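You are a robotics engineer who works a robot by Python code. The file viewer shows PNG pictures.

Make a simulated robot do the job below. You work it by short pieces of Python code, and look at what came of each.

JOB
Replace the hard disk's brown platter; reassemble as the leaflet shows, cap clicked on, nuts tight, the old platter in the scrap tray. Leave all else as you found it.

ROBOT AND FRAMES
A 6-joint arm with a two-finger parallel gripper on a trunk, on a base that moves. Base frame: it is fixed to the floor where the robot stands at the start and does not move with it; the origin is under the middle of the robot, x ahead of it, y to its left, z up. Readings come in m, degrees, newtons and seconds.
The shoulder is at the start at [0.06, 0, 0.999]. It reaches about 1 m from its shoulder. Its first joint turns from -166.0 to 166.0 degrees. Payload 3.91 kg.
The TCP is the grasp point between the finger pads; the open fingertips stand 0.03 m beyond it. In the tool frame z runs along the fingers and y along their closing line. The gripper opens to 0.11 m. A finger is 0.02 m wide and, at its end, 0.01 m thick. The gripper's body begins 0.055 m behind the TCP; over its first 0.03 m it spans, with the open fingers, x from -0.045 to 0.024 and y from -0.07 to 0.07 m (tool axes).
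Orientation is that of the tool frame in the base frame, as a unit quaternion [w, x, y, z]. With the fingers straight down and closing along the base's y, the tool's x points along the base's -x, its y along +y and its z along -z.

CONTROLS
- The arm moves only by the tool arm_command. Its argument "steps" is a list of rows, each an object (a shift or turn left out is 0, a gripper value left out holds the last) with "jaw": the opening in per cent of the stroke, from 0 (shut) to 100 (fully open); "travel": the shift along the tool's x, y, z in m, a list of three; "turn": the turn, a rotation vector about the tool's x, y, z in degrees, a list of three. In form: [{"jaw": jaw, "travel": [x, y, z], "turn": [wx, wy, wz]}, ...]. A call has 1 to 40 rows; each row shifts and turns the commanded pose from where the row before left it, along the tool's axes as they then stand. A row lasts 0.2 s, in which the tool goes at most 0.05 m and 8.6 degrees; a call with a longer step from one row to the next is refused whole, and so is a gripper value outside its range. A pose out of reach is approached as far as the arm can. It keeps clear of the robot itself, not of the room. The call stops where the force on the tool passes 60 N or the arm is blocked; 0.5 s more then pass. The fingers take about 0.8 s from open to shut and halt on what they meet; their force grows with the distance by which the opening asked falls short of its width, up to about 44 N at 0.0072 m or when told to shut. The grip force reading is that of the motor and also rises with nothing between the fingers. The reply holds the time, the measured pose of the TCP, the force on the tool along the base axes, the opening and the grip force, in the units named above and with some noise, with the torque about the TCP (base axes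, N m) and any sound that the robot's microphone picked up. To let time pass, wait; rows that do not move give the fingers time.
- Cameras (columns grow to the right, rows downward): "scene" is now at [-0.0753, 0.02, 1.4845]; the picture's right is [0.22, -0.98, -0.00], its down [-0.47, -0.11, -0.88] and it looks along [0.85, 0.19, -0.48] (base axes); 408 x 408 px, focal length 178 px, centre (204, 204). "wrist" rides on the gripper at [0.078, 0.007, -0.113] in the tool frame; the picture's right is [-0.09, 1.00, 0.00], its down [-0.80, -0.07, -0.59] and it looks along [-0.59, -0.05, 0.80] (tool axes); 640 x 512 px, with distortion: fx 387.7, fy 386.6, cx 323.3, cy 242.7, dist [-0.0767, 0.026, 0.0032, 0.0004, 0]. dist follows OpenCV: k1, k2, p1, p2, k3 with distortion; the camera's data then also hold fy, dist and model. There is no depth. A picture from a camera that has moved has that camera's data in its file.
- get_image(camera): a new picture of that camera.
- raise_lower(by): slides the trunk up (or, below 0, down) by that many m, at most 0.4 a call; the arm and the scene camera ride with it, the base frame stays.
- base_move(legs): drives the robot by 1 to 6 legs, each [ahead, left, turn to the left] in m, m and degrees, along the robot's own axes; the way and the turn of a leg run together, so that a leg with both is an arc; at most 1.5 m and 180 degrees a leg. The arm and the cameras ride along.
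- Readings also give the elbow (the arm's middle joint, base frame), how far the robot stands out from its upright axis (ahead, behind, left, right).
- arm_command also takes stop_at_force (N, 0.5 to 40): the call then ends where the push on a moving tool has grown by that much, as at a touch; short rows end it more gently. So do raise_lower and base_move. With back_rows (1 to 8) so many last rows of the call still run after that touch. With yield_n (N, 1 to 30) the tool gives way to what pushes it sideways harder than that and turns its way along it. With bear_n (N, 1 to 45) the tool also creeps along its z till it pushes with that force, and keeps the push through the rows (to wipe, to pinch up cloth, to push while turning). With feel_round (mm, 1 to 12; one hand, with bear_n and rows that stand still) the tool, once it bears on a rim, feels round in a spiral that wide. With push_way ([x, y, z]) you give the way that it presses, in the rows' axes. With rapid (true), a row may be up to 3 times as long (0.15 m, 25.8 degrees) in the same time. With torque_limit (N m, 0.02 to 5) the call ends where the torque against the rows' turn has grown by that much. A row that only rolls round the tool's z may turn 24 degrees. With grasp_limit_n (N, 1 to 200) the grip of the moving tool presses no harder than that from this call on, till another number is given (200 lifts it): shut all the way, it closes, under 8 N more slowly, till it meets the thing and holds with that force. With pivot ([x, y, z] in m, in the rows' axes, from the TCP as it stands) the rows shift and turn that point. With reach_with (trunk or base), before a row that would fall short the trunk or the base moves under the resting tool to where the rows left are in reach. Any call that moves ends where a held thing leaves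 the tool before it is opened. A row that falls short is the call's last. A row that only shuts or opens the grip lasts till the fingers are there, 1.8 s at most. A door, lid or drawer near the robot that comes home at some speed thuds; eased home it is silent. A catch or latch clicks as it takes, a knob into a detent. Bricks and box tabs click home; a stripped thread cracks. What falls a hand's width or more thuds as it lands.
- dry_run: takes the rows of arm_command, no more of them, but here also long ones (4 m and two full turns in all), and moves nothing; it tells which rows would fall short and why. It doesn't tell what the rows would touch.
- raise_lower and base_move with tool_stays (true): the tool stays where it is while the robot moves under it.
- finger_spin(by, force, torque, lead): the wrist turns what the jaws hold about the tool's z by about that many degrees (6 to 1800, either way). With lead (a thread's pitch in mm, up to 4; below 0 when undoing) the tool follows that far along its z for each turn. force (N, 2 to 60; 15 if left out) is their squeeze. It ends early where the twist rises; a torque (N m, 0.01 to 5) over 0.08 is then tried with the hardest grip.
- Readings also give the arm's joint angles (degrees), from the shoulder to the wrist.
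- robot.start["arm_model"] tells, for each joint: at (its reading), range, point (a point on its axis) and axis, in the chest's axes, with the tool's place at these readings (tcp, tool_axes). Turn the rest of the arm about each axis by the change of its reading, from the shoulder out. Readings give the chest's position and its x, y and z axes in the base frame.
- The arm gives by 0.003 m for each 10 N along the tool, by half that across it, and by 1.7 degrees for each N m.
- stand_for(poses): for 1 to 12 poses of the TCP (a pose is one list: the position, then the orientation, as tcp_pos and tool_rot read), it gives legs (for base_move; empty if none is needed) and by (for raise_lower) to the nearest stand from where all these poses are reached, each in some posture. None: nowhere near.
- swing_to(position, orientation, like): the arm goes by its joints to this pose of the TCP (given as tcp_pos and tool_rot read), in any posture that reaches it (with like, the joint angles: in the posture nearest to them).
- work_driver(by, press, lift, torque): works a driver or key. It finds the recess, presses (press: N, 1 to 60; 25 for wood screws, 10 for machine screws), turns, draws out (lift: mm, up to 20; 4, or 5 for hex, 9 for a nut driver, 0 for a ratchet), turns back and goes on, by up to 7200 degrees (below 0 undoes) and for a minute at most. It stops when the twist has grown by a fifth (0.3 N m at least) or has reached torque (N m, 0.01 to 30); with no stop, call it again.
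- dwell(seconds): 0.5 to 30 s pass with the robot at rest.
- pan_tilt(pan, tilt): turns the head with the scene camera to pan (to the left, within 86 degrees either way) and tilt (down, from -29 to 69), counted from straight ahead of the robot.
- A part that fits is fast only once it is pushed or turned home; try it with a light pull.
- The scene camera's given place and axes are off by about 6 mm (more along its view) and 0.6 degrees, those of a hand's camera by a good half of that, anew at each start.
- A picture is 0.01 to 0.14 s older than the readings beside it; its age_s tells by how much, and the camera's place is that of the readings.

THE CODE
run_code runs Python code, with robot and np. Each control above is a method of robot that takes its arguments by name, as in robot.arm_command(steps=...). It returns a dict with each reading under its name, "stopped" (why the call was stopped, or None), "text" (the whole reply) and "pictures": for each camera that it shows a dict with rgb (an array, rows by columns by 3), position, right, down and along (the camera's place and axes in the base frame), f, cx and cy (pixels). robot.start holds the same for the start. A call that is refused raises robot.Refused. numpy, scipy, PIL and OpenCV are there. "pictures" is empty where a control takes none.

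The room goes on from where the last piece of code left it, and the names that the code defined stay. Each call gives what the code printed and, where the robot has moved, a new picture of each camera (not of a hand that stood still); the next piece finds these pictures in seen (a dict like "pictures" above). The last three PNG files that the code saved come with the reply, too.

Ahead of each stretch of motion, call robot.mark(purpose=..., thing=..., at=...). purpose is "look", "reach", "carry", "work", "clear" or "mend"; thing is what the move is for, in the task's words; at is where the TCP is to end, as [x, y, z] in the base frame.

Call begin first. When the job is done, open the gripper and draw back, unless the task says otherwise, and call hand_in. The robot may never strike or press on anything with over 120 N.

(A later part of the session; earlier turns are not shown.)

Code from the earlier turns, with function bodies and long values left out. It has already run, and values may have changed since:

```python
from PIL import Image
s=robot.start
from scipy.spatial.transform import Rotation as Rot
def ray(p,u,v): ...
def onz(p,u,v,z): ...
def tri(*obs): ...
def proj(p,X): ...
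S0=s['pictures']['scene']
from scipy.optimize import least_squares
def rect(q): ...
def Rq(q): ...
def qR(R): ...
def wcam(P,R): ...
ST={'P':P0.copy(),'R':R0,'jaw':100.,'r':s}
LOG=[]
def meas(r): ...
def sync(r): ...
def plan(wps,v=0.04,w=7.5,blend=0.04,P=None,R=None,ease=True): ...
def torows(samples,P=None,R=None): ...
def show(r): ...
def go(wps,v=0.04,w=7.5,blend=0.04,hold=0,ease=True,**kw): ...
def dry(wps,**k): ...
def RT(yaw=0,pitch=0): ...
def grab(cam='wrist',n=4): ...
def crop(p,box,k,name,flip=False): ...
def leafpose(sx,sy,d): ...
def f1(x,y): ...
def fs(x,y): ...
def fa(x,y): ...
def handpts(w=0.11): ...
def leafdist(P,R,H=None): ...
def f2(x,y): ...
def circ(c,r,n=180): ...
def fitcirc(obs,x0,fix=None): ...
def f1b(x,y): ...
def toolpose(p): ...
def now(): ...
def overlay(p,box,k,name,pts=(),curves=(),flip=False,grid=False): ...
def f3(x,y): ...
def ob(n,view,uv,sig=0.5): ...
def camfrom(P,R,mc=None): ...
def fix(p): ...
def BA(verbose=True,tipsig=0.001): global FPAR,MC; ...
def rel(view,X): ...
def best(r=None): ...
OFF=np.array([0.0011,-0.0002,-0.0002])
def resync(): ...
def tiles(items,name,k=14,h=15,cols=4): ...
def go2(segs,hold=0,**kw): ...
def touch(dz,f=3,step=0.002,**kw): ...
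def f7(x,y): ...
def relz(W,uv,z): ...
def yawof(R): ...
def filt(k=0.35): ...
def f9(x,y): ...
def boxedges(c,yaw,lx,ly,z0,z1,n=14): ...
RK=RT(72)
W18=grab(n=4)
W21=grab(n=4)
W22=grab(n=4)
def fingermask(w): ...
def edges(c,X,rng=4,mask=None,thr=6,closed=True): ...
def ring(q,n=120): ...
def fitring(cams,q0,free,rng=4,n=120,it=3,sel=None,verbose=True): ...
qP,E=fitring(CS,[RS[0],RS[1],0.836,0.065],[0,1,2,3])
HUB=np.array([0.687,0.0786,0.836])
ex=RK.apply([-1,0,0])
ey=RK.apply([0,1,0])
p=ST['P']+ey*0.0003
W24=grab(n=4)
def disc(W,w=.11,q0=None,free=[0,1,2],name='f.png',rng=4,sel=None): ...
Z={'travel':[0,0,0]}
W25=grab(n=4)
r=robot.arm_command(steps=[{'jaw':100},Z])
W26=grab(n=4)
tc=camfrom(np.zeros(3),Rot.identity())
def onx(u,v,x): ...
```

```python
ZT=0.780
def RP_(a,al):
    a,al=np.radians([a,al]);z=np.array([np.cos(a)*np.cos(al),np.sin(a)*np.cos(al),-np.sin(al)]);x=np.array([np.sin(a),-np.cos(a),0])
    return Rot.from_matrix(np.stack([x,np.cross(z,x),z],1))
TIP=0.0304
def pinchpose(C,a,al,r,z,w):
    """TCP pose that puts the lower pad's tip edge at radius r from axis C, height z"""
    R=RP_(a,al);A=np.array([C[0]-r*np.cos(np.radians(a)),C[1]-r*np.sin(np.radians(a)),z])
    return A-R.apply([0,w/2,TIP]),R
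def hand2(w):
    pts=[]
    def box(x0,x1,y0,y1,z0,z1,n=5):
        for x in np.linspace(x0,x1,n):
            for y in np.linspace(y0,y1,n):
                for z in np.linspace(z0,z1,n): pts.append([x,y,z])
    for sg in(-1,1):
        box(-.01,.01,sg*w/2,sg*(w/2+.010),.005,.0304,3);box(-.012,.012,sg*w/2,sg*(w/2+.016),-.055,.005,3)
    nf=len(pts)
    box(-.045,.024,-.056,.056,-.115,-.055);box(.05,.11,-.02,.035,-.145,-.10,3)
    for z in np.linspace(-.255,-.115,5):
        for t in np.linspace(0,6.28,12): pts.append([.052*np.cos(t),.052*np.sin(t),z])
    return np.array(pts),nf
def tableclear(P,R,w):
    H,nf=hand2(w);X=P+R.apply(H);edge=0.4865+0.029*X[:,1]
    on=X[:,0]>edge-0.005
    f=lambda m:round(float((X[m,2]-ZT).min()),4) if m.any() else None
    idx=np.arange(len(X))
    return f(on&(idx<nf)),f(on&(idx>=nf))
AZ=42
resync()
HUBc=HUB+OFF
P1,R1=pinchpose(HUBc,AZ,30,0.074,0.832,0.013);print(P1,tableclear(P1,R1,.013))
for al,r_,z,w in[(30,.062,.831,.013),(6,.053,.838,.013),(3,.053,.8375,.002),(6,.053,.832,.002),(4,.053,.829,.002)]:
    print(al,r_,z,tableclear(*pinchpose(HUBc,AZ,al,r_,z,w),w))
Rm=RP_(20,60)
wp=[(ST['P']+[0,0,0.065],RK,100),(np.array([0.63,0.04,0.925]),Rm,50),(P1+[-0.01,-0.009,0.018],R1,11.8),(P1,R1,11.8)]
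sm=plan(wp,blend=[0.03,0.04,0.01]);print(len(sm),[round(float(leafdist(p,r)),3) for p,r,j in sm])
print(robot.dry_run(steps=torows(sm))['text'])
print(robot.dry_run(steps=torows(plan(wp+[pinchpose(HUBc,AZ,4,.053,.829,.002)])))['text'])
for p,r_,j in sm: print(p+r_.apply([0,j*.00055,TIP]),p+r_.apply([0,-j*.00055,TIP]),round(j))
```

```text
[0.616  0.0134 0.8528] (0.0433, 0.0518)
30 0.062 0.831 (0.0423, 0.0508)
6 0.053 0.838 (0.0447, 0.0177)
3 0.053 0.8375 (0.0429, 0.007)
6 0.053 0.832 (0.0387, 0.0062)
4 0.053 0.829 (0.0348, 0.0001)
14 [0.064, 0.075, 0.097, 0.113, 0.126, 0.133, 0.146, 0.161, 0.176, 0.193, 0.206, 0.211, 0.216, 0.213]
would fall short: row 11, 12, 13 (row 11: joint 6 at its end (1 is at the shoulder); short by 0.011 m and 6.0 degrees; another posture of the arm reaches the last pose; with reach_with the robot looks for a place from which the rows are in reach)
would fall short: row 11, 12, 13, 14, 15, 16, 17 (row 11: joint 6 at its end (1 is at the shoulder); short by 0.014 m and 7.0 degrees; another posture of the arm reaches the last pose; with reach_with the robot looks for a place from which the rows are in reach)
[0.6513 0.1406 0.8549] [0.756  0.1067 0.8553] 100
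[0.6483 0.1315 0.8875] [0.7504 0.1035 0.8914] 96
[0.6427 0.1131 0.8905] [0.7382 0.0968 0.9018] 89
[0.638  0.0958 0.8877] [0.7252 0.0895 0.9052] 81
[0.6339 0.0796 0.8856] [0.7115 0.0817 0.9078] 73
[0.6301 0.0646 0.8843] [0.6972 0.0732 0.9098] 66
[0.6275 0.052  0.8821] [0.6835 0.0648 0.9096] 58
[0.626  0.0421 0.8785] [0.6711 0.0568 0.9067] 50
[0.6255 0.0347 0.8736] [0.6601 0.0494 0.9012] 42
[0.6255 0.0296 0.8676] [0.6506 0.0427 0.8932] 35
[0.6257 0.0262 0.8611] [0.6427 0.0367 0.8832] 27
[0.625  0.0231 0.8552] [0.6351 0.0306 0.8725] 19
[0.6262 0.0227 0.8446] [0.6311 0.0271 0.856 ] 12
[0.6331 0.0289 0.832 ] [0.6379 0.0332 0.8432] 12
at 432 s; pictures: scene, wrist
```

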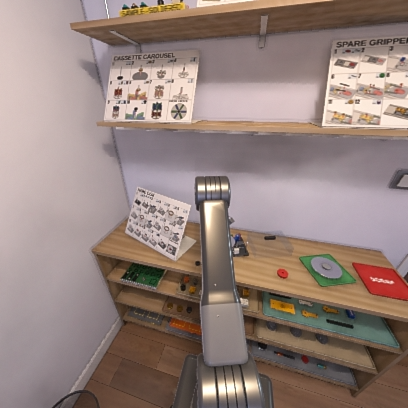

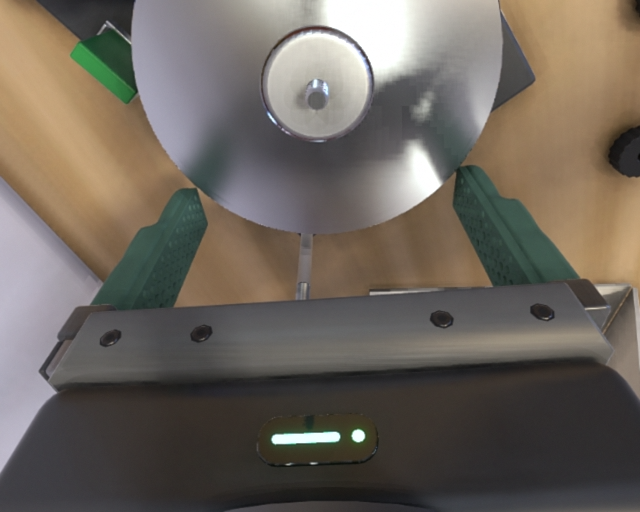

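```python
AM=s['arm_model'];CH=np.array([0.0007,-0.0009,0.9987])
def FK(q):
    R=Rot.identity();t=np.zeros(3);pts=[]
    for i in range(7):
        p=np.array(AM['point'][i]);pts.append(R.apply(p)+t+CH)
        if i==2: continue
        Ri=Rot.from_rotvec(np.array(AM['axis'][i])*np.radians(q[i]-AM['at'][i]))
        t=t+R.apply(p-Ri.apply(p));R=R*Ri
    return R.apply(AM['tcp'])+t+CH,R*Rot.from_matrix(np.array(AM['tool_axes']).T),pts
def IK(P,R,q0):
    idx=[0,1,3,4,5,6]
    def res(x):
        q=np.zeros(7);q[idx]=x;p,r,_=FK(q);return np.concatenate([(p-P)*100,(r*R.inv()).as_rotvec()*20])
    r=least_squares(res,np.array(q0,float)[idx]);q=np.zeros(7);q[idx]=r.x;return q
def RP_(a,al):
    a,al=np.radians([a,al]);z=np.array([np.cos(a)*np.cos(al),np.sin(a)*np.cos(al),-np.sin(al)]);x=np.array([-np.sin(a),np.cos(a),0])
    return Rot.from_matrix(np.stack([x,np.cross(z,x),z],1))
def pinchpose(C,a,al,r,z,w):
    R=RP_(a,al);A=np.array([C[0]-r*np.cos(np.radians(a)),C[1]-r*np.sin(np.radians(a)),z])
    return A-R.apply([0,-w/2,TIP]),R
def trace(sm,q=None,every=1):
    q=ST['r']['joint angles'] if q is None else q
    for i,(p,r_,j) in enumerate(sm):
        q=IK(p,r_,q)
        if i%every==0 or i==len(sm)-1: print(np.round(q,0),'tips',p+r_.apply([0,j*.00055,TIP]),p+r_.apply([0,-j*.00055,TIP]),'leaf',round(float(leafdist(p,r_)),3))
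    return q
print(FK(ST['r']['joint angles'])[0])
AZ=36
P1,R1=pinchpose(HUBc,AZ,30,0.074,0.832,0.013)
wp=[(ST['P']+[0,0,0.065],RT(60),100),(np.array([0.64,0.05,0.925]),RP_(45,68)*Rot.from_euler('z',-35,degrees=True),50),(P1+[-0.008,-0.006,0.016],RP_(AZ,32),11.8),(P1,R1,11.8)]
sm=plan(wp,blend=[0.03,0.04,0.01]);q=trace(sm)
print(robot.dry_run(steps=torows(sm))['text'])
for C,a,al,z in[(HUBc,AZ,5,.832),(HUBc,AZ,3,.92),([.574,-.2247],0,4,.92),([.574,-.2247],0,4,.797),([.65,-.42],0,8,.81),([.635,-.655],-10,20,.82)]:
    q=IK(*pinchpose(C,a,al,.053,z,.002),q);print(np.round(q),FK(q)[2][3],FK(q)[2][5])
```

```text
[0.7005 0.1242 0.863 ]
[-17.  57.   0.  55.   0.  68. -51.] tips [0.6528 0.1445 0.8552] [0.7545 0.1027 0.8556] leaf 0.059
[-16.  55.   0.  54.   1.  70. -44.] tips [0.6545 0.1483 0.883 ] [0.7485 0.0947 0.8826] leaf 0.055
[-15.  54.   0.  55.   3.  70. -39.] tips [0.6552 0.1477 0.8926] [0.7381 0.0854 0.8907] leaf 0.059
[-14.  52.   0.  58.   5.  68. -33.] tips [0.6557 0.145  0.8971] [0.7266 0.0766 0.8934] leaf 0.066
[-13.  51.   0.  60.   7.  65. -28.] tips [0.6561 0.1407 0.8991] [0.7147 0.0684 0.8933] leaf 0.075
[-12.  49.   0.  63.   9.  63. -23.] tips [0.6564 0.135  0.9002] [0.7029 0.0612 0.8922] leaf 0.085
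[-11.  48.   0.  66.  11.  60. -19.] tips [0.6566 0.1283 0.9013] [0.6914 0.0547 0.8911] leaf 0.097
[-10.  46.   0.  68.  13.  57. -14.] tips [0.6566 0.1207 0.9023] [0.6804 0.0491 0.8901] leaf 0.109
[ -9.  45.   0.  71.  15.  54. -10.] tips [0.6561 0.1123 0.9029] [0.6701 0.0445 0.8886] leaf 0.122
[-7. 44.  0. 74. 18. 50. -6.] tips [0.6551 0.1035 0.9026] [0.6607 0.041  0.8862] leaf 0.134
[-6. 43.  0. 76. 22. 47. -4.] tips [0.6535 0.0946 0.9016] [0.6524 0.0383 0.8832] leaf 0.139
[-4. 42.  0. 79. 27. 43. -3.] tips [0.6513 0.0856 0.8994] [0.6452 0.0366 0.8793] leaf 0.145
[-3. 41.  0. 81. 33. 40. -3.] tips [0.6487 0.0768 0.8963] [0.6391 0.0355 0.8749] leaf 0.152
[-1. 41.  0. 84. 41. 37. -6.] tips [0.6455 0.0685 0.8919] [0.6341 0.0349 0.8701] leaf 0.16
[  2.  41.   0.  86.  51.  36. -12.] tips [0.6421 0.0608 0.8865] [0.6303 0.0346 0.8649] leaf 0.168
[  5.  42.   0.  88.  63.  35. -19.] tips [0.6384 0.0535 0.8802] [0.6272 0.0342 0.8597] leaf 0.177
[  8.  43.   0.  90.  75.  36. -27.] tips [0.6343 0.0465 0.8733] [0.6245 0.0332 0.8551] leaf 0.187
[ 11.  44.   0.  93.  87.  38. -36.] tips [0.63   0.0395 0.8661] [0.622  0.0314 0.851 ] leaf 0.198
[ 13.  47.   0.  95.  99.  41. -45.] tips [0.6276 0.0346 0.8553] [0.6219 0.0303 0.8439] leaf 0.209
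[ 14.  50.   0.  95. 104.  43. -49.] tips [0.6335 0.0387 0.8432] [0.6282 0.0349 0.832 ] leaf 0.21
every row is in reach
[ 18.  65.   0.  93. 123.  73. -72.] [ 0.4104 -0.1125  1.2268] [ 0.4556 -0.0906  0.8535]
[ 18.  53.   0.  97. 121.  70. -64.] [ 0.3587 -0.0951  1.2975] [ 0.4551 -0.0909  0.9333]
[ 52.  50.   0. 111. 126.  75. -75.] [ 0.2458 -0.2349  1.3115] [ 0.2862 -0.2247  0.9374]
[ 52.  72.   0. 104. 128.  84. -87.] [ 0.3021 -0.3096  1.1806] [ 0.2862 -0.2247  0.8144]
[ 57.  70.   0.  73. 113.  64. -55.] [ 0.2707 -0.3227  1.1962] [ 0.364  -0.42    0.8438]
[ 63.  75.   0.  40.  85.  49. -16.] [ 0.2439 -0.3581  1.1583] [ 0.3653 -0.6075  0.9015]
at 432 s; pictures: scene, wrist
```

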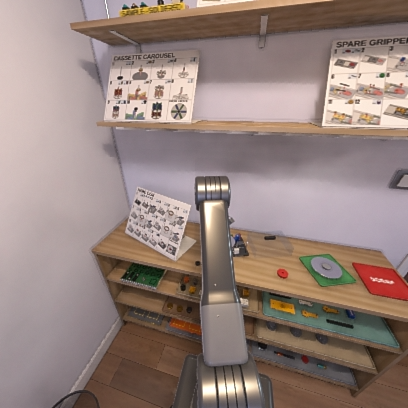

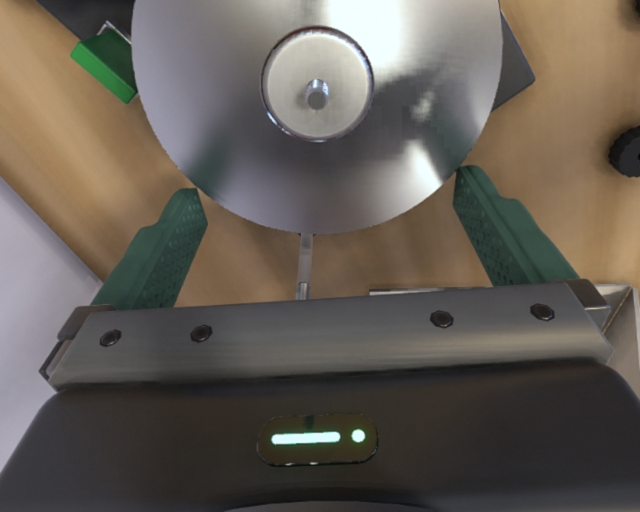

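```python
robot.mark(purpose='reach',thing='top platter',at=[float(x) for x in P1])
r=go(wp,blend=[0.03,0.04,0.01],hold=2,grasp_limit_n=200)
W27=grab(n=6);c=fix(W27);Pc,Rc=toolpose(W27);print(Pc-ST['P'],np.degrees((Rc*R1.inv()).as_rotvec()))
def rot90(name):
    I=Image.open(name).rotate(90,expand=True);I.save(name)
cur=[proj(c,circ([HUB[0],HUB[1],z],0.065,240)) for z in(0.836,0.826,0.816)]
overlay(W27,(230,0,430,300),4.5,'f.png',curves=cur);rot90('f.png')
crop(W27,(270,130,390,280),9,'g.png');rot90('g.png')
```

```text
t 437.9 tcp [0.6066, 0.0195, 0.8548] rot [0.224, 0.394, 0.774, 0.441] F [0.1, 0.5, 0.3] T [-0.01, 0.04, 0.01] w 0.013 gf 0.1 j [13.9, 49.2, 0.0, 95.2, 103.3, 42.6, -48.9] stopped None
   > mean force: [-0.02, -0.09, 0.16]
   > joints allow a turn about the tool's z of: [220.0, -120.0]
   err mm [-2.9629 -1.8395  1.9708] deg [-0.3625  0.5721  0.0688]
[-0.0035 -0.0017  0.0011] [-0.4278  0.5233  0.0818]
at 438 s; pictures: scene, wrist, f.png, g.png
```

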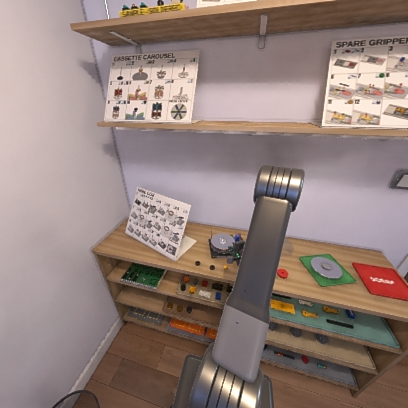

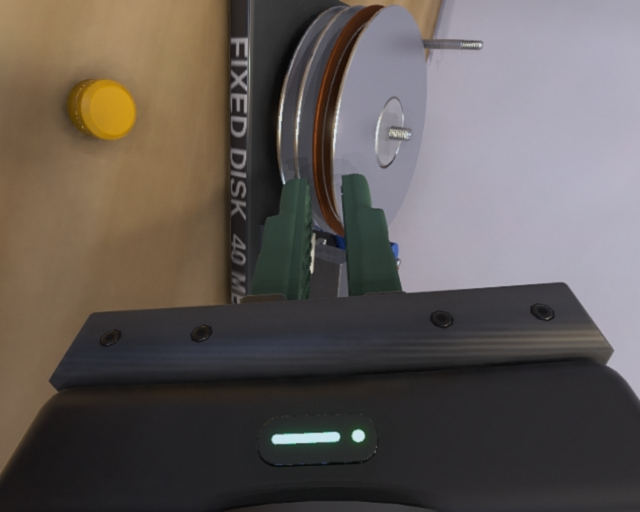

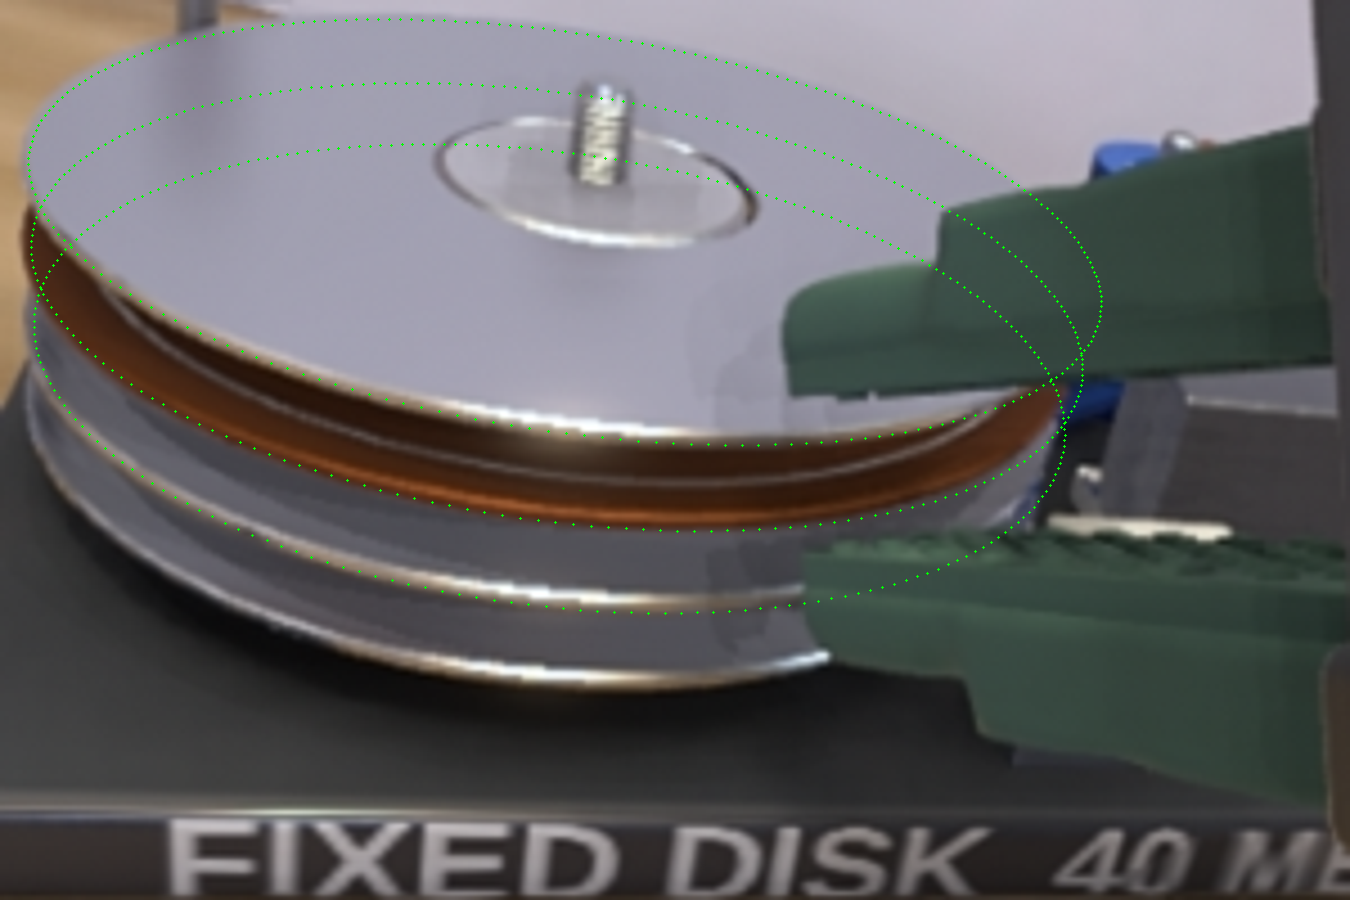

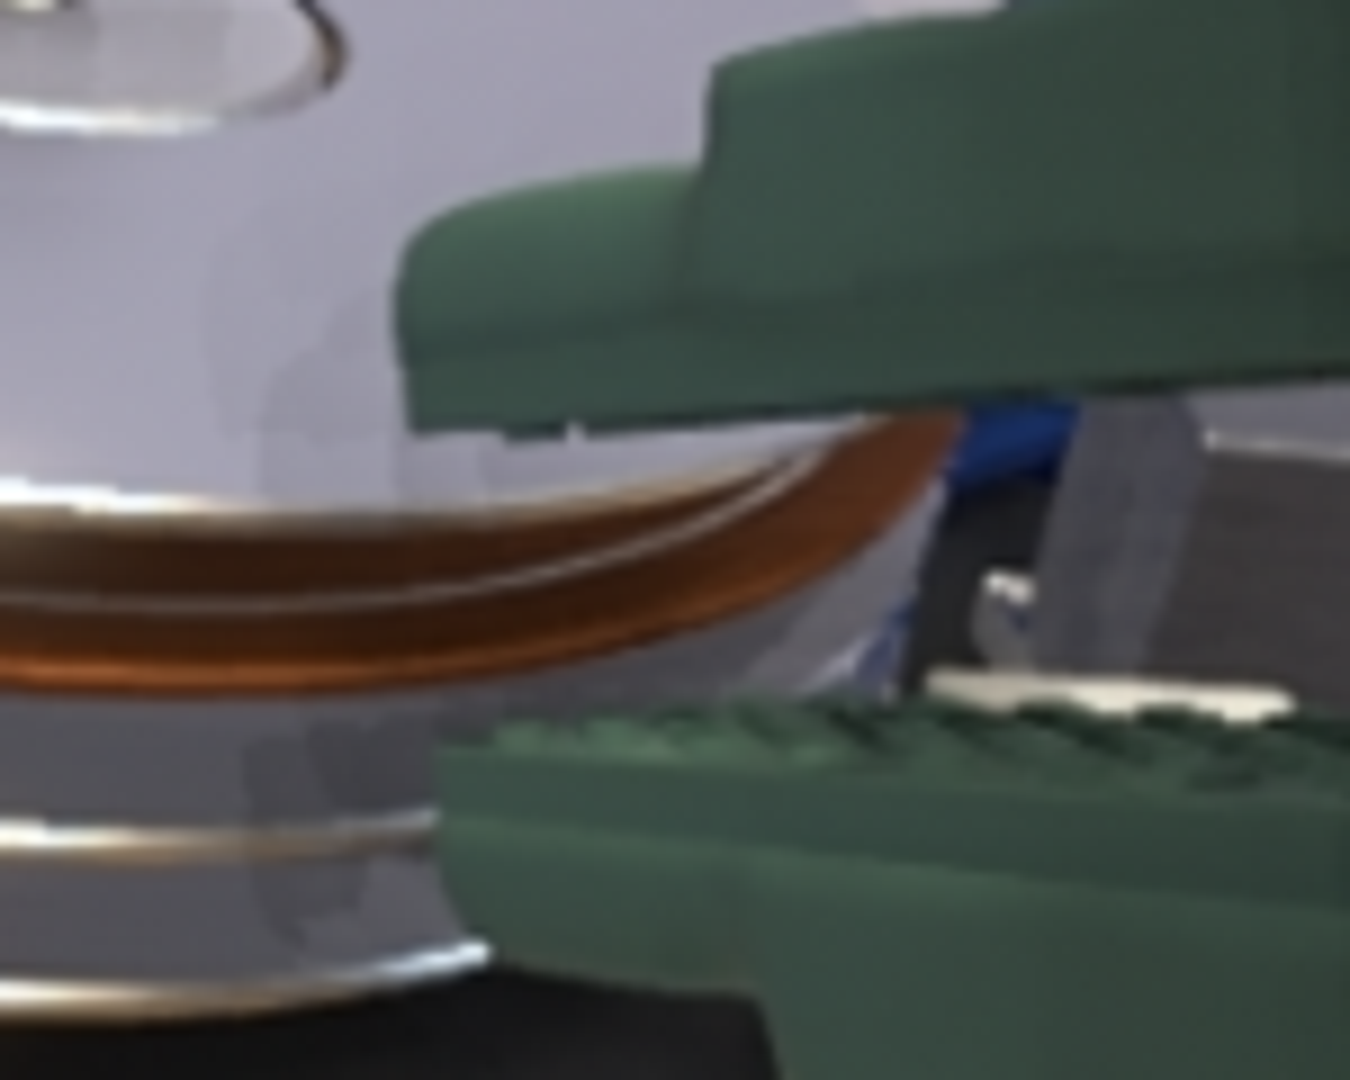

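```python
def fitmulti(c,curves,x0,mask=None,rng=3,it=3,verbose=True,thr=5):
    """curves(x)-> list of (points, closed); edge fit"""
    x=np.array(x0,float)
    for k in range(it):
        Cs=curves(x);E=[edges(c,X,rng if k==0 else min(rng,1.5),mask,thr=thr,closed=False) for X in Cs]
        def res(y):
            o=[]
            for X,es in zip(curves(y),E):
                if es:
                    U=proj(c,X[[e[0] for e in es]]);o+=[(U[j]-e[1])@e[2] for j,e in enumerate(es)]
            return np.array(o)
        r=least_squares(res,x,x_scale=0.001,loss='cauchy',f_scale=0.4);x=r.x
    sd=np.sqrt(np.diag(np.linalg.pinv(r.jac.T@r.jac)))*0.5
    if verbose: print('fit',x,'sd',np.round(sd*1e3,2),'n',[len(e) for e in E],'med',np.median(np.abs(r.fun)).round(2))
    return x
def arc(cx,cy,z,r,a0,a1,n=50):
    t=np.radians(np.linspace(a0,a1,n));return np.stack([cx+r*np.cos(t),cy+r*np.sin(t),z+0*t],1)
def camaz(c,C):
    d=np.array(c['position'][:2])-np.array(C[:2]);return np.degrees(np.arctan2(d[1],d[0]))
c=fix(W27);az=camaz(c,HUB);print(az,c['position'])
def stack(x):
    cx,cy,z,t,p=x
    return [arc(cx,cy,z,.065,az+80,az+270,80),arc(cx,cy,z-t,.065,az-60,az+25),arc(cx,cy,z-p-t,.065,az-60,az+25),arc(cx,cy,z-2*p-t,.065,az-60,az),arc(cx,cy,z-3*p-t,.065,az-60,az)]
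x=fitmulti(c,stack,[HUB[0],HUB[1],0.8375,0.002,0.01],fingermask(.013))
cur=[proj(c,X) for X in stack(x)]+[proj(c,arc(x[0],x[1],x[2],.065,az-60,az+30)),proj(c,circ([x[0],x[1],x[2]],.02,60))]
tc=camfrom(np.zeros(3),Rot.identity())
fp=[[sx*.0095,sy*(.0065+dy),z] for sx in(1,) for sy in(-1,1) for dy,z in((0,TIP),(.01,TIP),(.01,.01),(.015,.005),(.015,.015))]
overlay(W27,(265,0,430,260),5.5,'f.png',proj(tc,fp),curves=cur);rot90('f.png')
Pc,Rc=toolpose(W27)
def Apos(P,R,w,C):
    A=P+R.apply([0,-w/2,TIP]);d=A[:2]-np.array(C[:2]);zt=R.apply([0,0,1]);a=np.degrees(np.arctan2(zt[1],zt[0]))
    f=np.array([np.cos(np.radians(a)),np.sin(np.radians(a))])
    return dict(r=round(float(-d@f),4),lat=round(float(d@[-f[1],f[0]]),4),z=round(float(A[2]),4),a=round(float(a),2),al=round(float(np.degrees(np.arcsin(-zt[2]))),2),roll=round(float(np.degrees(np.arcsin(R.apply([1,0,0])[2]))),2))
print(Apos(Pc,Rc,.013,x),x[2])
```

```text
-167.23378524544532 [0.4771 0.0311 0.9193]
fit [0.6865 0.0794 0.8369 0.0009 0.0097] sd [0.98 0.4  0.3  0.3  0.08] n [60, 50, 50, 50, 50] med 0.24
{'r': 0.0774, 'lat': -0.001, 'z': 0.8328, 'a': 36.06, 'al': 30.67, 'roll': -0.04} 0.836855199255494
at 438 s; pictures: f.png
```

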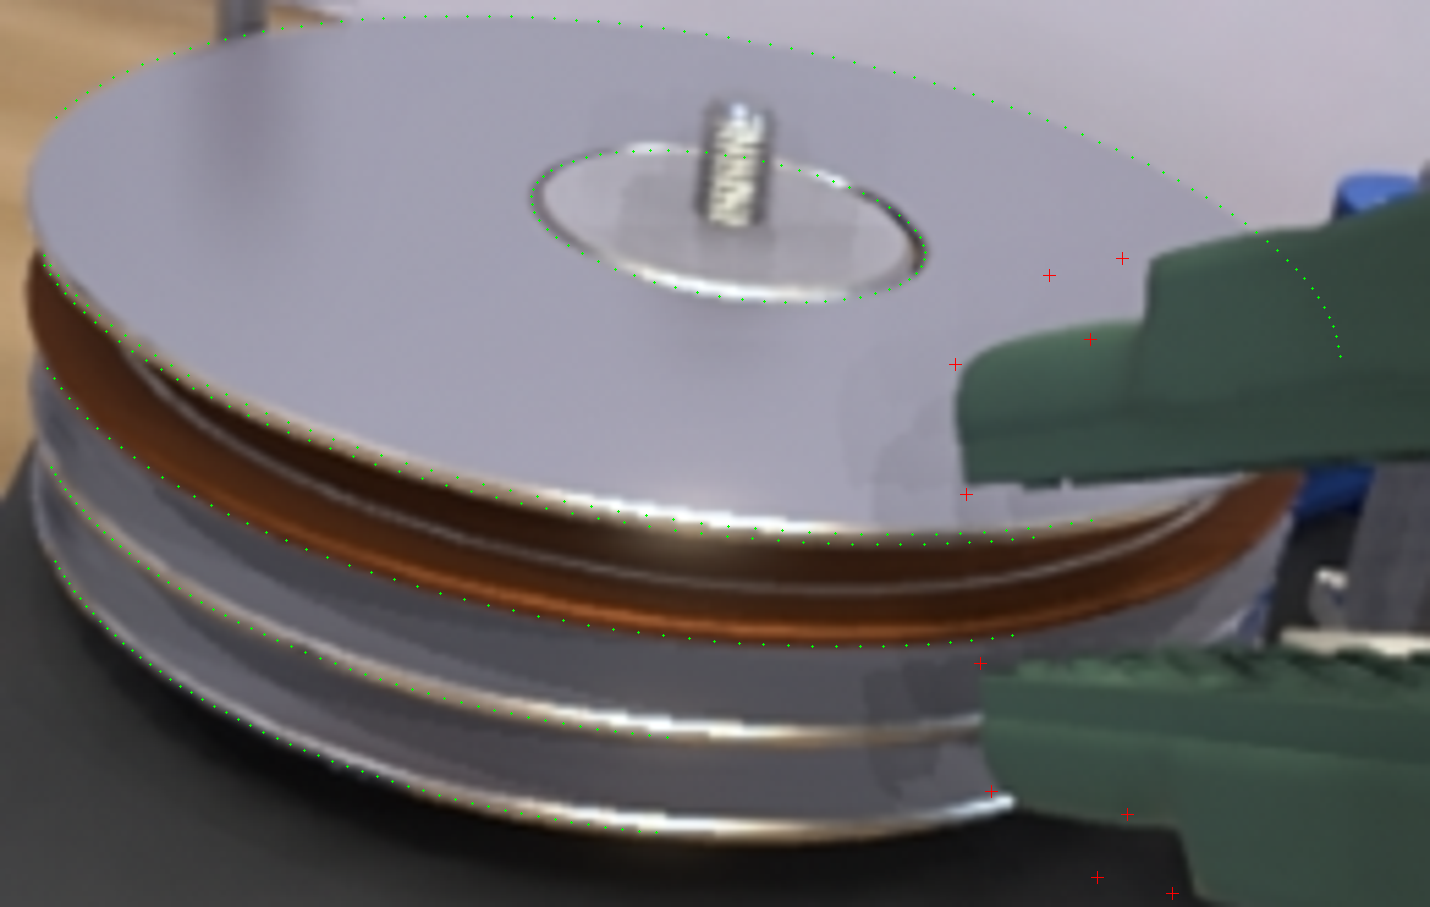

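```python
HUB=np.array([0.6868,0.0788,0.837])
def setpose(W=None):
    """believed pose := measured pose (no offset), for relative fine moves"""
    P,R=best();ST['P']=P;ST['R']=R
setpose();print(Apos(ST['P'],ST['R'],.013,HUB))
Pt,Rt=pinchpose(HUB,AZ,30.6,0.066,0.8322,.013)
r=go([(Pt,ST['R'])],v=0.006)
fwd=np.array([np.cos(np.radians(AZ)),np.sin(np.radians(AZ)),0])
r=go([(ST['P']+fwd*0.006,ST['R'])],v=0.001,ease=False,stop_at_force=1.5)
setpose();print(Apos(ST['P'],ST['R'],.013,HUB))
W28=grab(n=6);c=fix(W28)
def stack2(x): return stack([x[0],x[1],x[2],0.0019,0.0099])
az=camaz(c,HUB);x=fitmulti(c,stack2,HUB,fingermask(.013));print(Apos(*toolpose(W28),.013,x))
overlay(W28,(265,30,430,280),5.5,'f.png',curves=[proj(c,X) for X in stack2(x)]);rot90('f.png')
```

```text
{'r': 0.0771, 'lat': -0.0005, 'z': 0.8332, 'a': 36.08, 'al': 30.68, 'roll': 0.0}
t 438.6 tcp [0.6152, 0.0265, 0.8525] rot [0.224, 0.394, 0.774, 0.441] F [-0.1, 0.8, -0.5] T [0.0, 0.0, 0.01] w 0.013 gf 0.1 j [12.7, 49.7, 0.0, 93.9, 103.6, 41.7, -48.1] stopped None
   > joints allow a turn about the tool's z of: [220.0, -120.0]
   err mm [ 0.2875 -0.0707 -0.7697] deg [ 0.0326  0.0244 -0.0067]
t 440.3 tcp [0.6204, 0.0292, 0.8534] rot [0.224, 0.394, 0.774, 0.441] F [-0.6, -1.8, 0.1] T [0.0, 0.0, 0.03] w 0.013 gf 0.1 j [12.2, 49.8, 0.0, 93.4, 103.6, 41.3, -47.6] stopped None
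   > joints allow a turn about the tool's z of: [220.0, -120.0]
   err mm [ 0.6334 -0.8974  0.1303] deg [ 0.0326  0.0244 -0.0067]
{'r': 0.0611, 'lat': -0.0008, 'z': 0.8321, 'a': 36.0, 'al': 30.68, 'roll': 0.03}
fit [0.6894 0.0791 0.8361] sd [0.19 0.14 0.11] n [55, 50, 44, 50, 50] med 0.21
{'r': 0.0643, 'lat': 0.0007, 'z': 0.8319, 'a': 35.91, 'al': 30.68, 'roll': 0.01}
at 440 s; pictures: scene, wrist, f.png
```

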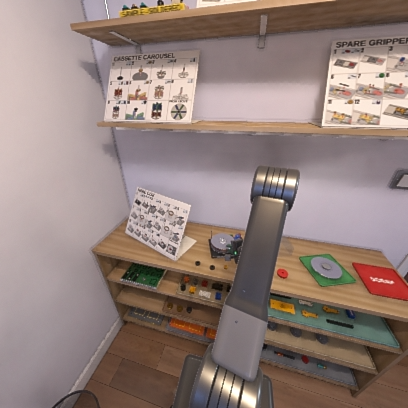

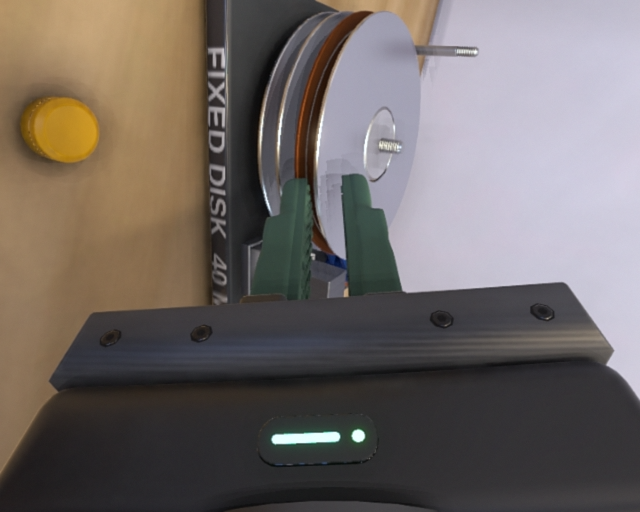

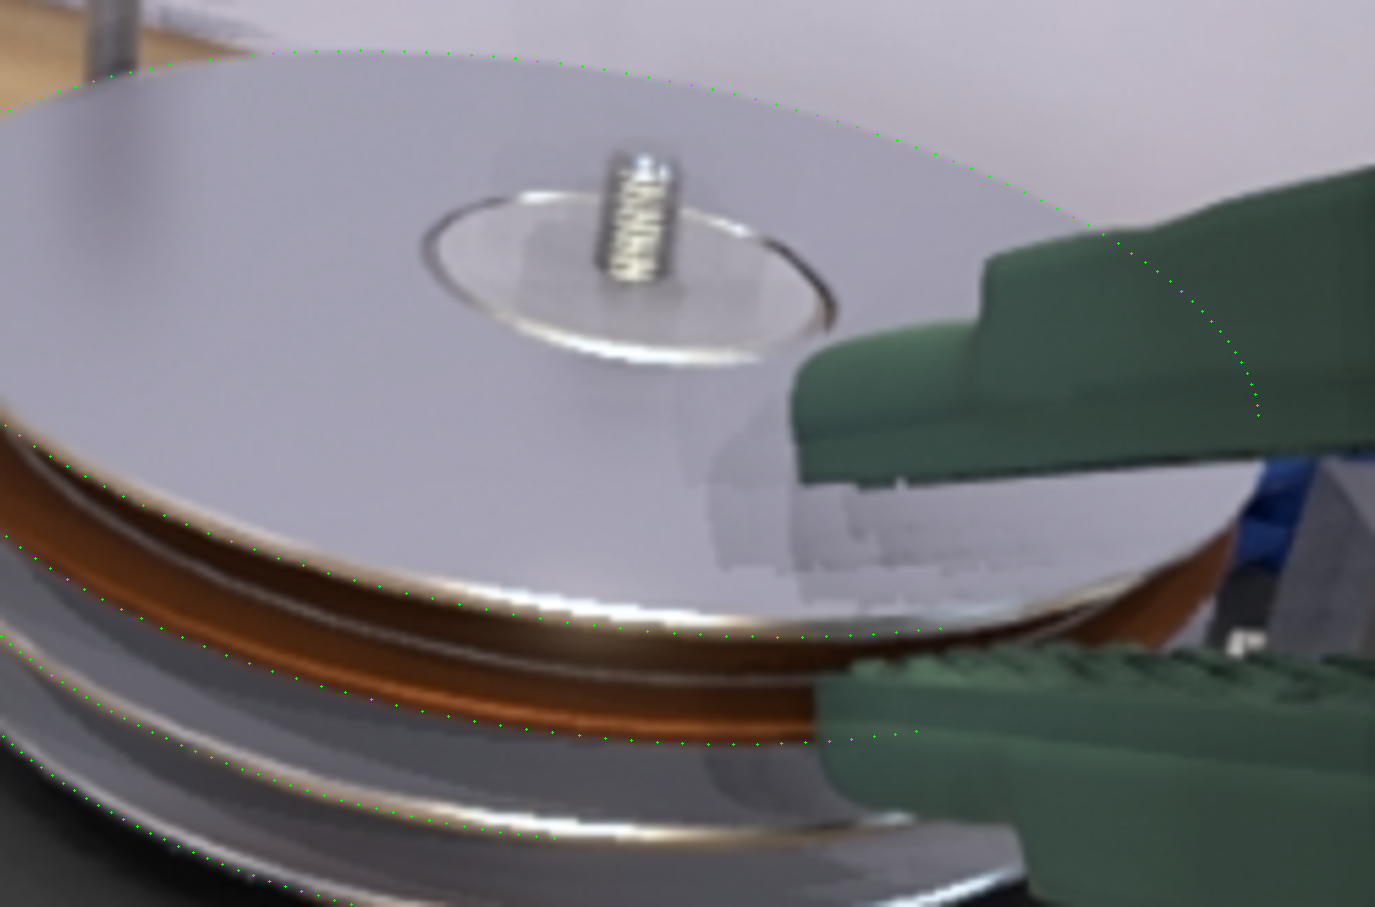

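```python
def scoop(C,a,keys,w,n=3):
    """keys: (al,r,z) of the lower pad's tip edge; smooth samples"""
    K=np.array(keys,float);out=[]
    for k0,k1 in zip(K[:-1],K[1:]):
        m=max(n,int(np.ceil(abs(k1[0]-k0[0])/3.0)))
        for t in np.linspace(0,1,m+1)[1:]:
            al,r_,z=k0+(k1-k0)*t;out.append((*pinchpose(C,a,al,r_,z,w),ST['jaw']))
    return out
def run(sm,hold=0,**kw):
    rows=torows(sm)+[Z]*hold;assert len(rows)<=40
    r=robot.arm_command(steps=rows,**kw);ST['P'],ST['R'],ST['jaw']=sm[-1];ST['r']=r;LOG.append(r);show(r)
    if r['stopped']: setpose()
    P,R=meas(r);print('   err mm',(P-sm[-1][0])*1000,'deg',np.degrees((R*sm[-1][1].inv()).as_rotvec()))
    return r
A0=Apos(ST['P'],ST['R'],.013,HUB);print(A0)
HB=HUB+np.array([-np.sin(np.radians(AZ)),np.cos(np.radians(AZ)),0])*A0['lat']
sm=scoop(HB,AZ,[(30.6,A0['r'],A0['z']),(26,.0614,.8352),(18,.0612,.8378),(9,.059,.8390),(3,.051,.8394)],.013)
r=run(sm,hold=1,stop_at_force=6)
print(Apos(*best(),.013,HUB))
W29=grab(n=6);c=fix(W29)
overlay(W29,(255,0,420,290),5,'f.png',curves=[proj(c,circ([HUB[0],HUB[1],z],.065,160)) for z in(0.836,0.826)]);rot90('f.png')
```

```text
{'r': 0.0611, 'lat': -0.0008, 'z': 0.8321, 'a': 36.0, 'al': 30.68, 'roll': 0.03}
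t 443.4 tcp [0.6227, 0.0305, 0.8465] rot [0.314, 0.327, 0.648, 0.613] F [0.2, -0.2, 0.4] T [0.01, -0.02, 0.0] w 0.013 gf 0.1 j [17.8, 64.3, 0.0, 93.7, 123.2, 74.5, -72.2] stopped None
   > joints allow a turn about the tool's z of: [240.0, -100.0]
   err mm [ 0.9748 -0.0315 -0.9821] deg [-0.2819 -0.2003  0.1182]
{'r': 0.0506, 'lat': -0.0019, 'z': 0.839, 'a': 36.06, 'al': 2.95, 'roll': -0.36}
at 443 s; pictures: scene, wrist, f.png
```

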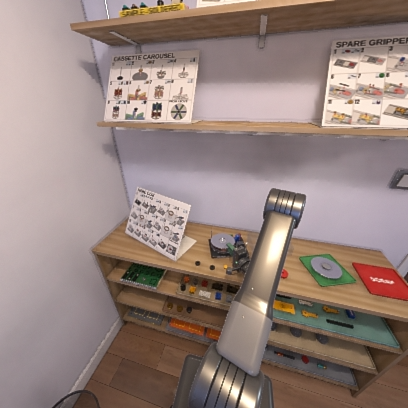

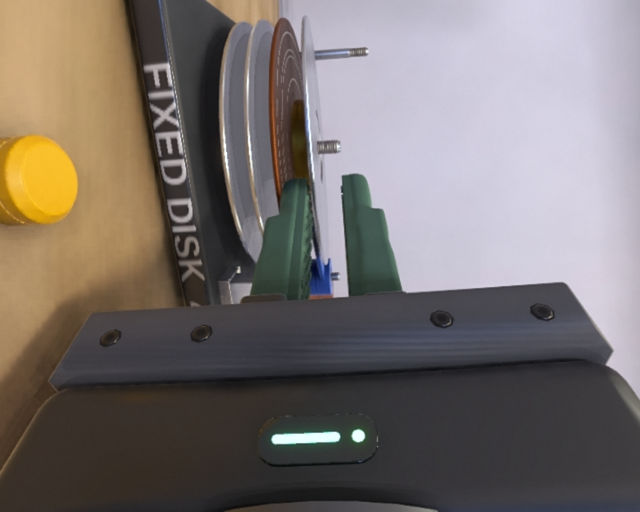

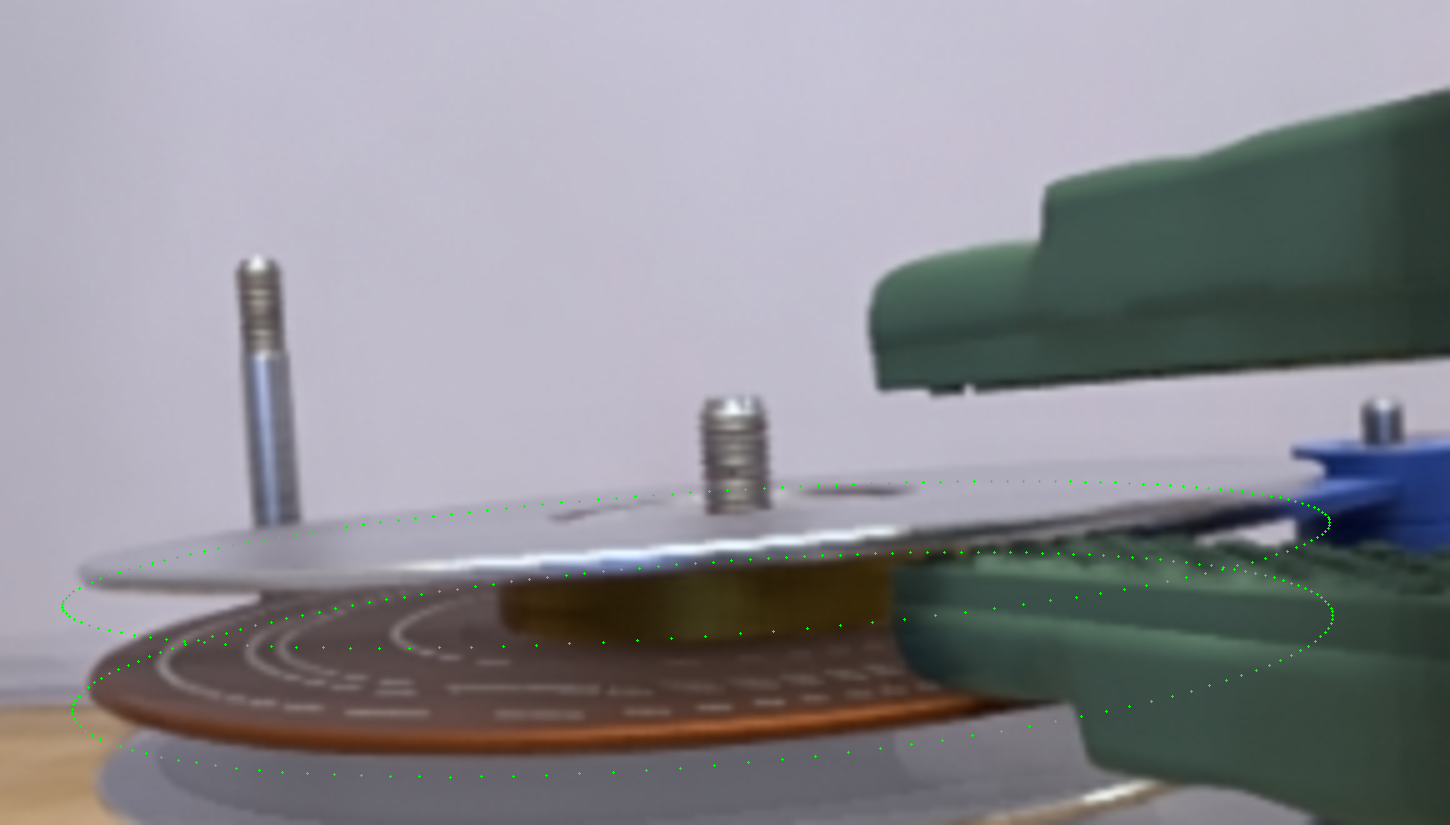

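```python
robot.mark(purpose='carry',thing='top platter',at=[0.49,-0.225,0.80])
r=robot.arm_command(steps=[{'jaw':0},Z,Z],grasp_limit_n=35);ST['jaw']=0.;show(r);ST['r']=r
print(Apos(*best(),.0019,HUB))
W30=grab(n=6);c=fix(W30)
overlay(W30,(255,0,420,290),5,'f.png',curves=[proj(c,circ([HUB[0],HUB[1],z],.065,160)) for z in(0.826,)]);rot90('f.png')
```

```text
t 444.7 tcp [0.6215, 0.0308, 0.8472] rot [0.313, 0.328, 0.648, 0.612] F [0.0, 0.2, -0.3] T [-0.05, 0.04, 0.0] w 0.0011 gf 43.9 j [17.8, 64.0, 0.0, 93.9, 123.1, 74.2, -71.9] stopped None
   > mean force: [-0.06, -0.07, 0.03]
   > joints allow a turn about the tool's z of: [240.0, -100.0]
{'r': 0.0509, 'lat': -0.0006, 'z': 0.8444, 'a': 36.08, 'al': 3.08, 'roll': -0.3}
at 445 s; pictures: scene, wrist, f.png
```

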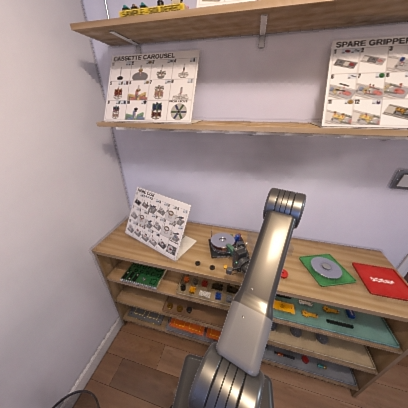

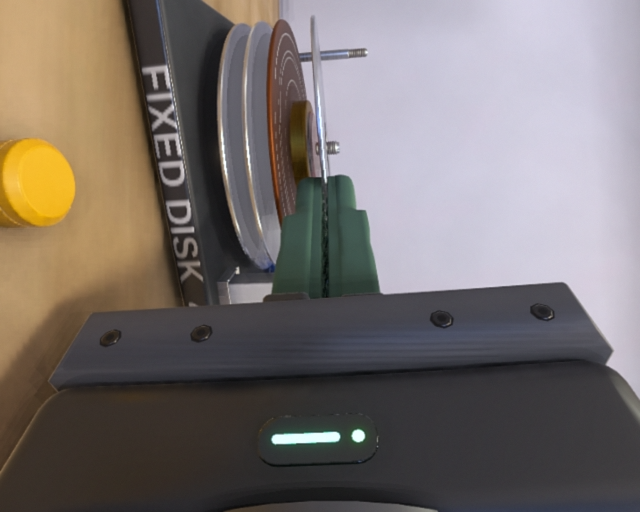

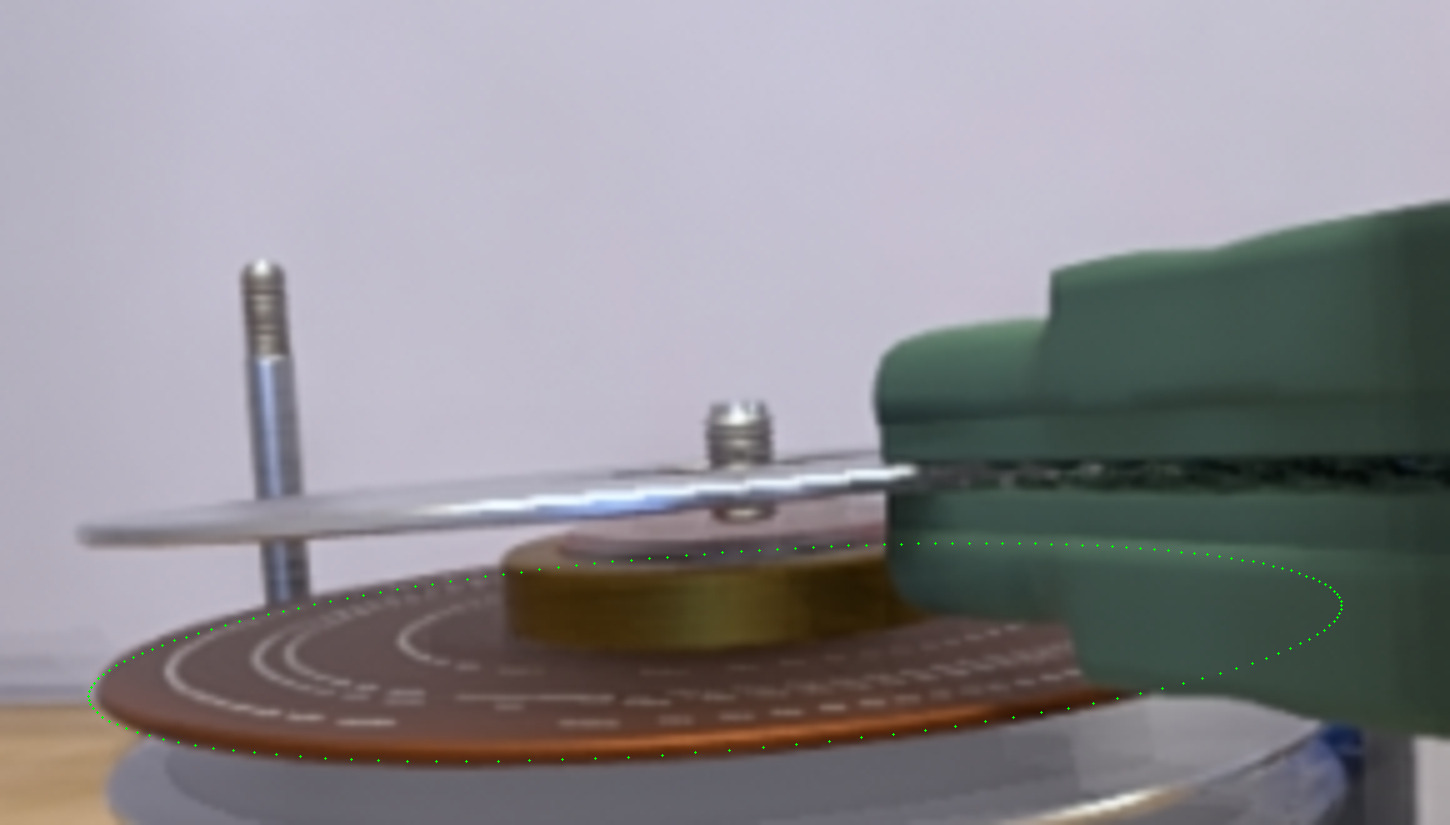

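```python
setpose()
DC=np.array([0,0,TIP+0.051])   # platter centre in the tool frame
def discpose(C,a,al,dc=None):
    R=RP_(a,al);return np.array(C,float)-R.apply(DC if dc is None else dc),R
REDC=np.array([0.5735,-0.2247,0.792])
p0=ST['P'].copy();R0_=ST['R']
wp=[(p0+[0,0,0.06],R0_),discpose([REDC[0],REDC[1],0.90],8,5),discpose(REDC+[0,0,0.012],8,6)]
sm=plan(wp,blend=[0.02,0.05],v=0.03);trace(sm,every=3)
print([tableclear(p,r_,.002) for p,r_,j in sm[-5:]],tableclear(*discpose(REDC+[0,0,0.0035],8,6),.002))
print([np.round(p+r_.apply(DC),3).tolist() for p,r_,j in sm])
print(robot.dry_run(steps=torows(sm))['text'])
```

```text
[ 18.  62.   0.  94. 123.  73. -70.] tips [0.6461 0.0483 0.8623] [0.6461 0.0483 0.8623] leaf 0.208
[ 23.  55.   0. 100. 121.  72. -68.] tips [0.626  0.0018 0.9052] [0.626  0.0018 0.9052] leaf 0.249
[ 34.  54.   0. 104. 120.  74. -70.] tips [ 0.5911 -0.0785  0.905 ] [ 0.5911 -0.0785  0.905 ] leaf 0.333
[ 44.  53.   0. 105. 117.  75. -71.] tips [ 0.5557 -0.159   0.9047] [ 0.5557 -0.159   0.9047] leaf 0.419
[ 53.  57.   0. 104. 116.  76. -73.] tips [ 0.5245 -0.2289  0.8773] [ 0.5245 -0.2289  0.8773] leaf 0.481
[ 54.  68.   0. 100. 117.  78. -79.] tips [ 0.5233 -0.2318  0.8093] [ 0.5233 -0.2318  0.8093] leaf 0.48
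[(0.1037, None), (0.0827, None), (0.0547, None), (0.0264, None), (0.0151, None)] (0.0066, None)
[[0.687, 0.078, 0.86], [0.687, 0.078, 0.888], [0.68, 0.057, 0.902], [0.669, 0.028, 0.902], [0.659, -0.001, 0.902], [0.649, -0.029, 0.902], [0.638, -0.058, 0.901], [0.627, -0.087, 0.901], [0.616, -0.116, 0.901], [0.605, -0.146, 0.901], [0.593, -0.175, 0.9], [0.582, -0.203, 0.894], [0.575, -0.222, 0.873], [0.574, -0.225, 0.844], [0.574, -0.225, 0.815], [0.574, -0.225, 0.804]]
every row is in reach
at 445 s; pictures: scene, wrist
```

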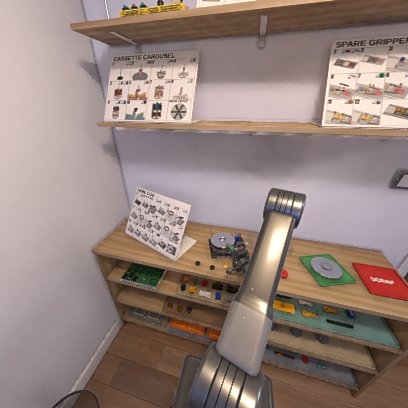

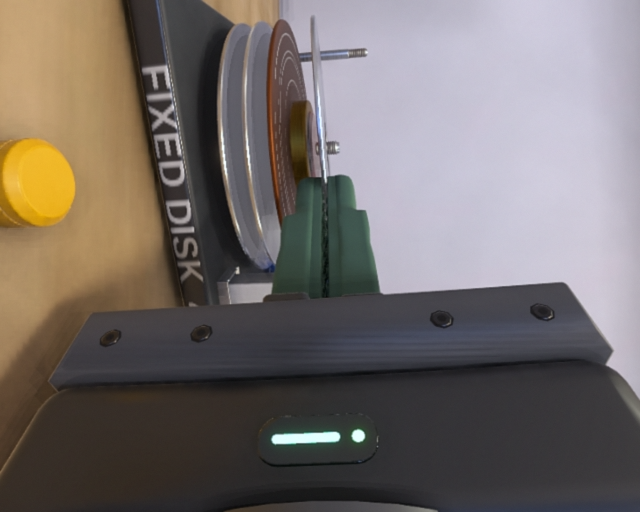

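```python
r=run(sm,hold=1)
P,R=best();print('disc centre',P+R.apply(DC),Apos(P,R,.0019,REDC))
W31=grab(n=6);c=fix(W31)
overlay(W31,(235,0,420,290),5,'f.png',curves=[proj(c,circ(REDC,.0247,60)),proj(c,circ(REDC-[0,0,.012],.0247,60))]);rot90('f.png')
```

```text
t 448.3 tcp [0.4938, -0.2363, 0.8125] rot [0.439, 0.487, 0.56, 0.506] F [-0.2, 0.2, -1.7] T [-0.03, 0.03, 0.02] w 0.0011 gf 44.4 j [53.5, 67.7, 0.0, 100.2, 116.9, 78.5, -79.2] stopped None
   > joints allow a turn about the tool's z of: [250.0, -90.0]
   err mm [ 0.4662 -0.3334 -0.0086] deg [ 0.0859 -0.1315  0.0369]
disc centre [ 0.5738 -0.2248  0.8042] {'r': 0.0506, 'lat': -0.0002, 'z': 0.8085, 'a': 8.06, 'al': 5.85, 'roll': 0.04}
at 448 s; pictures: scene, wrist, f.png
```

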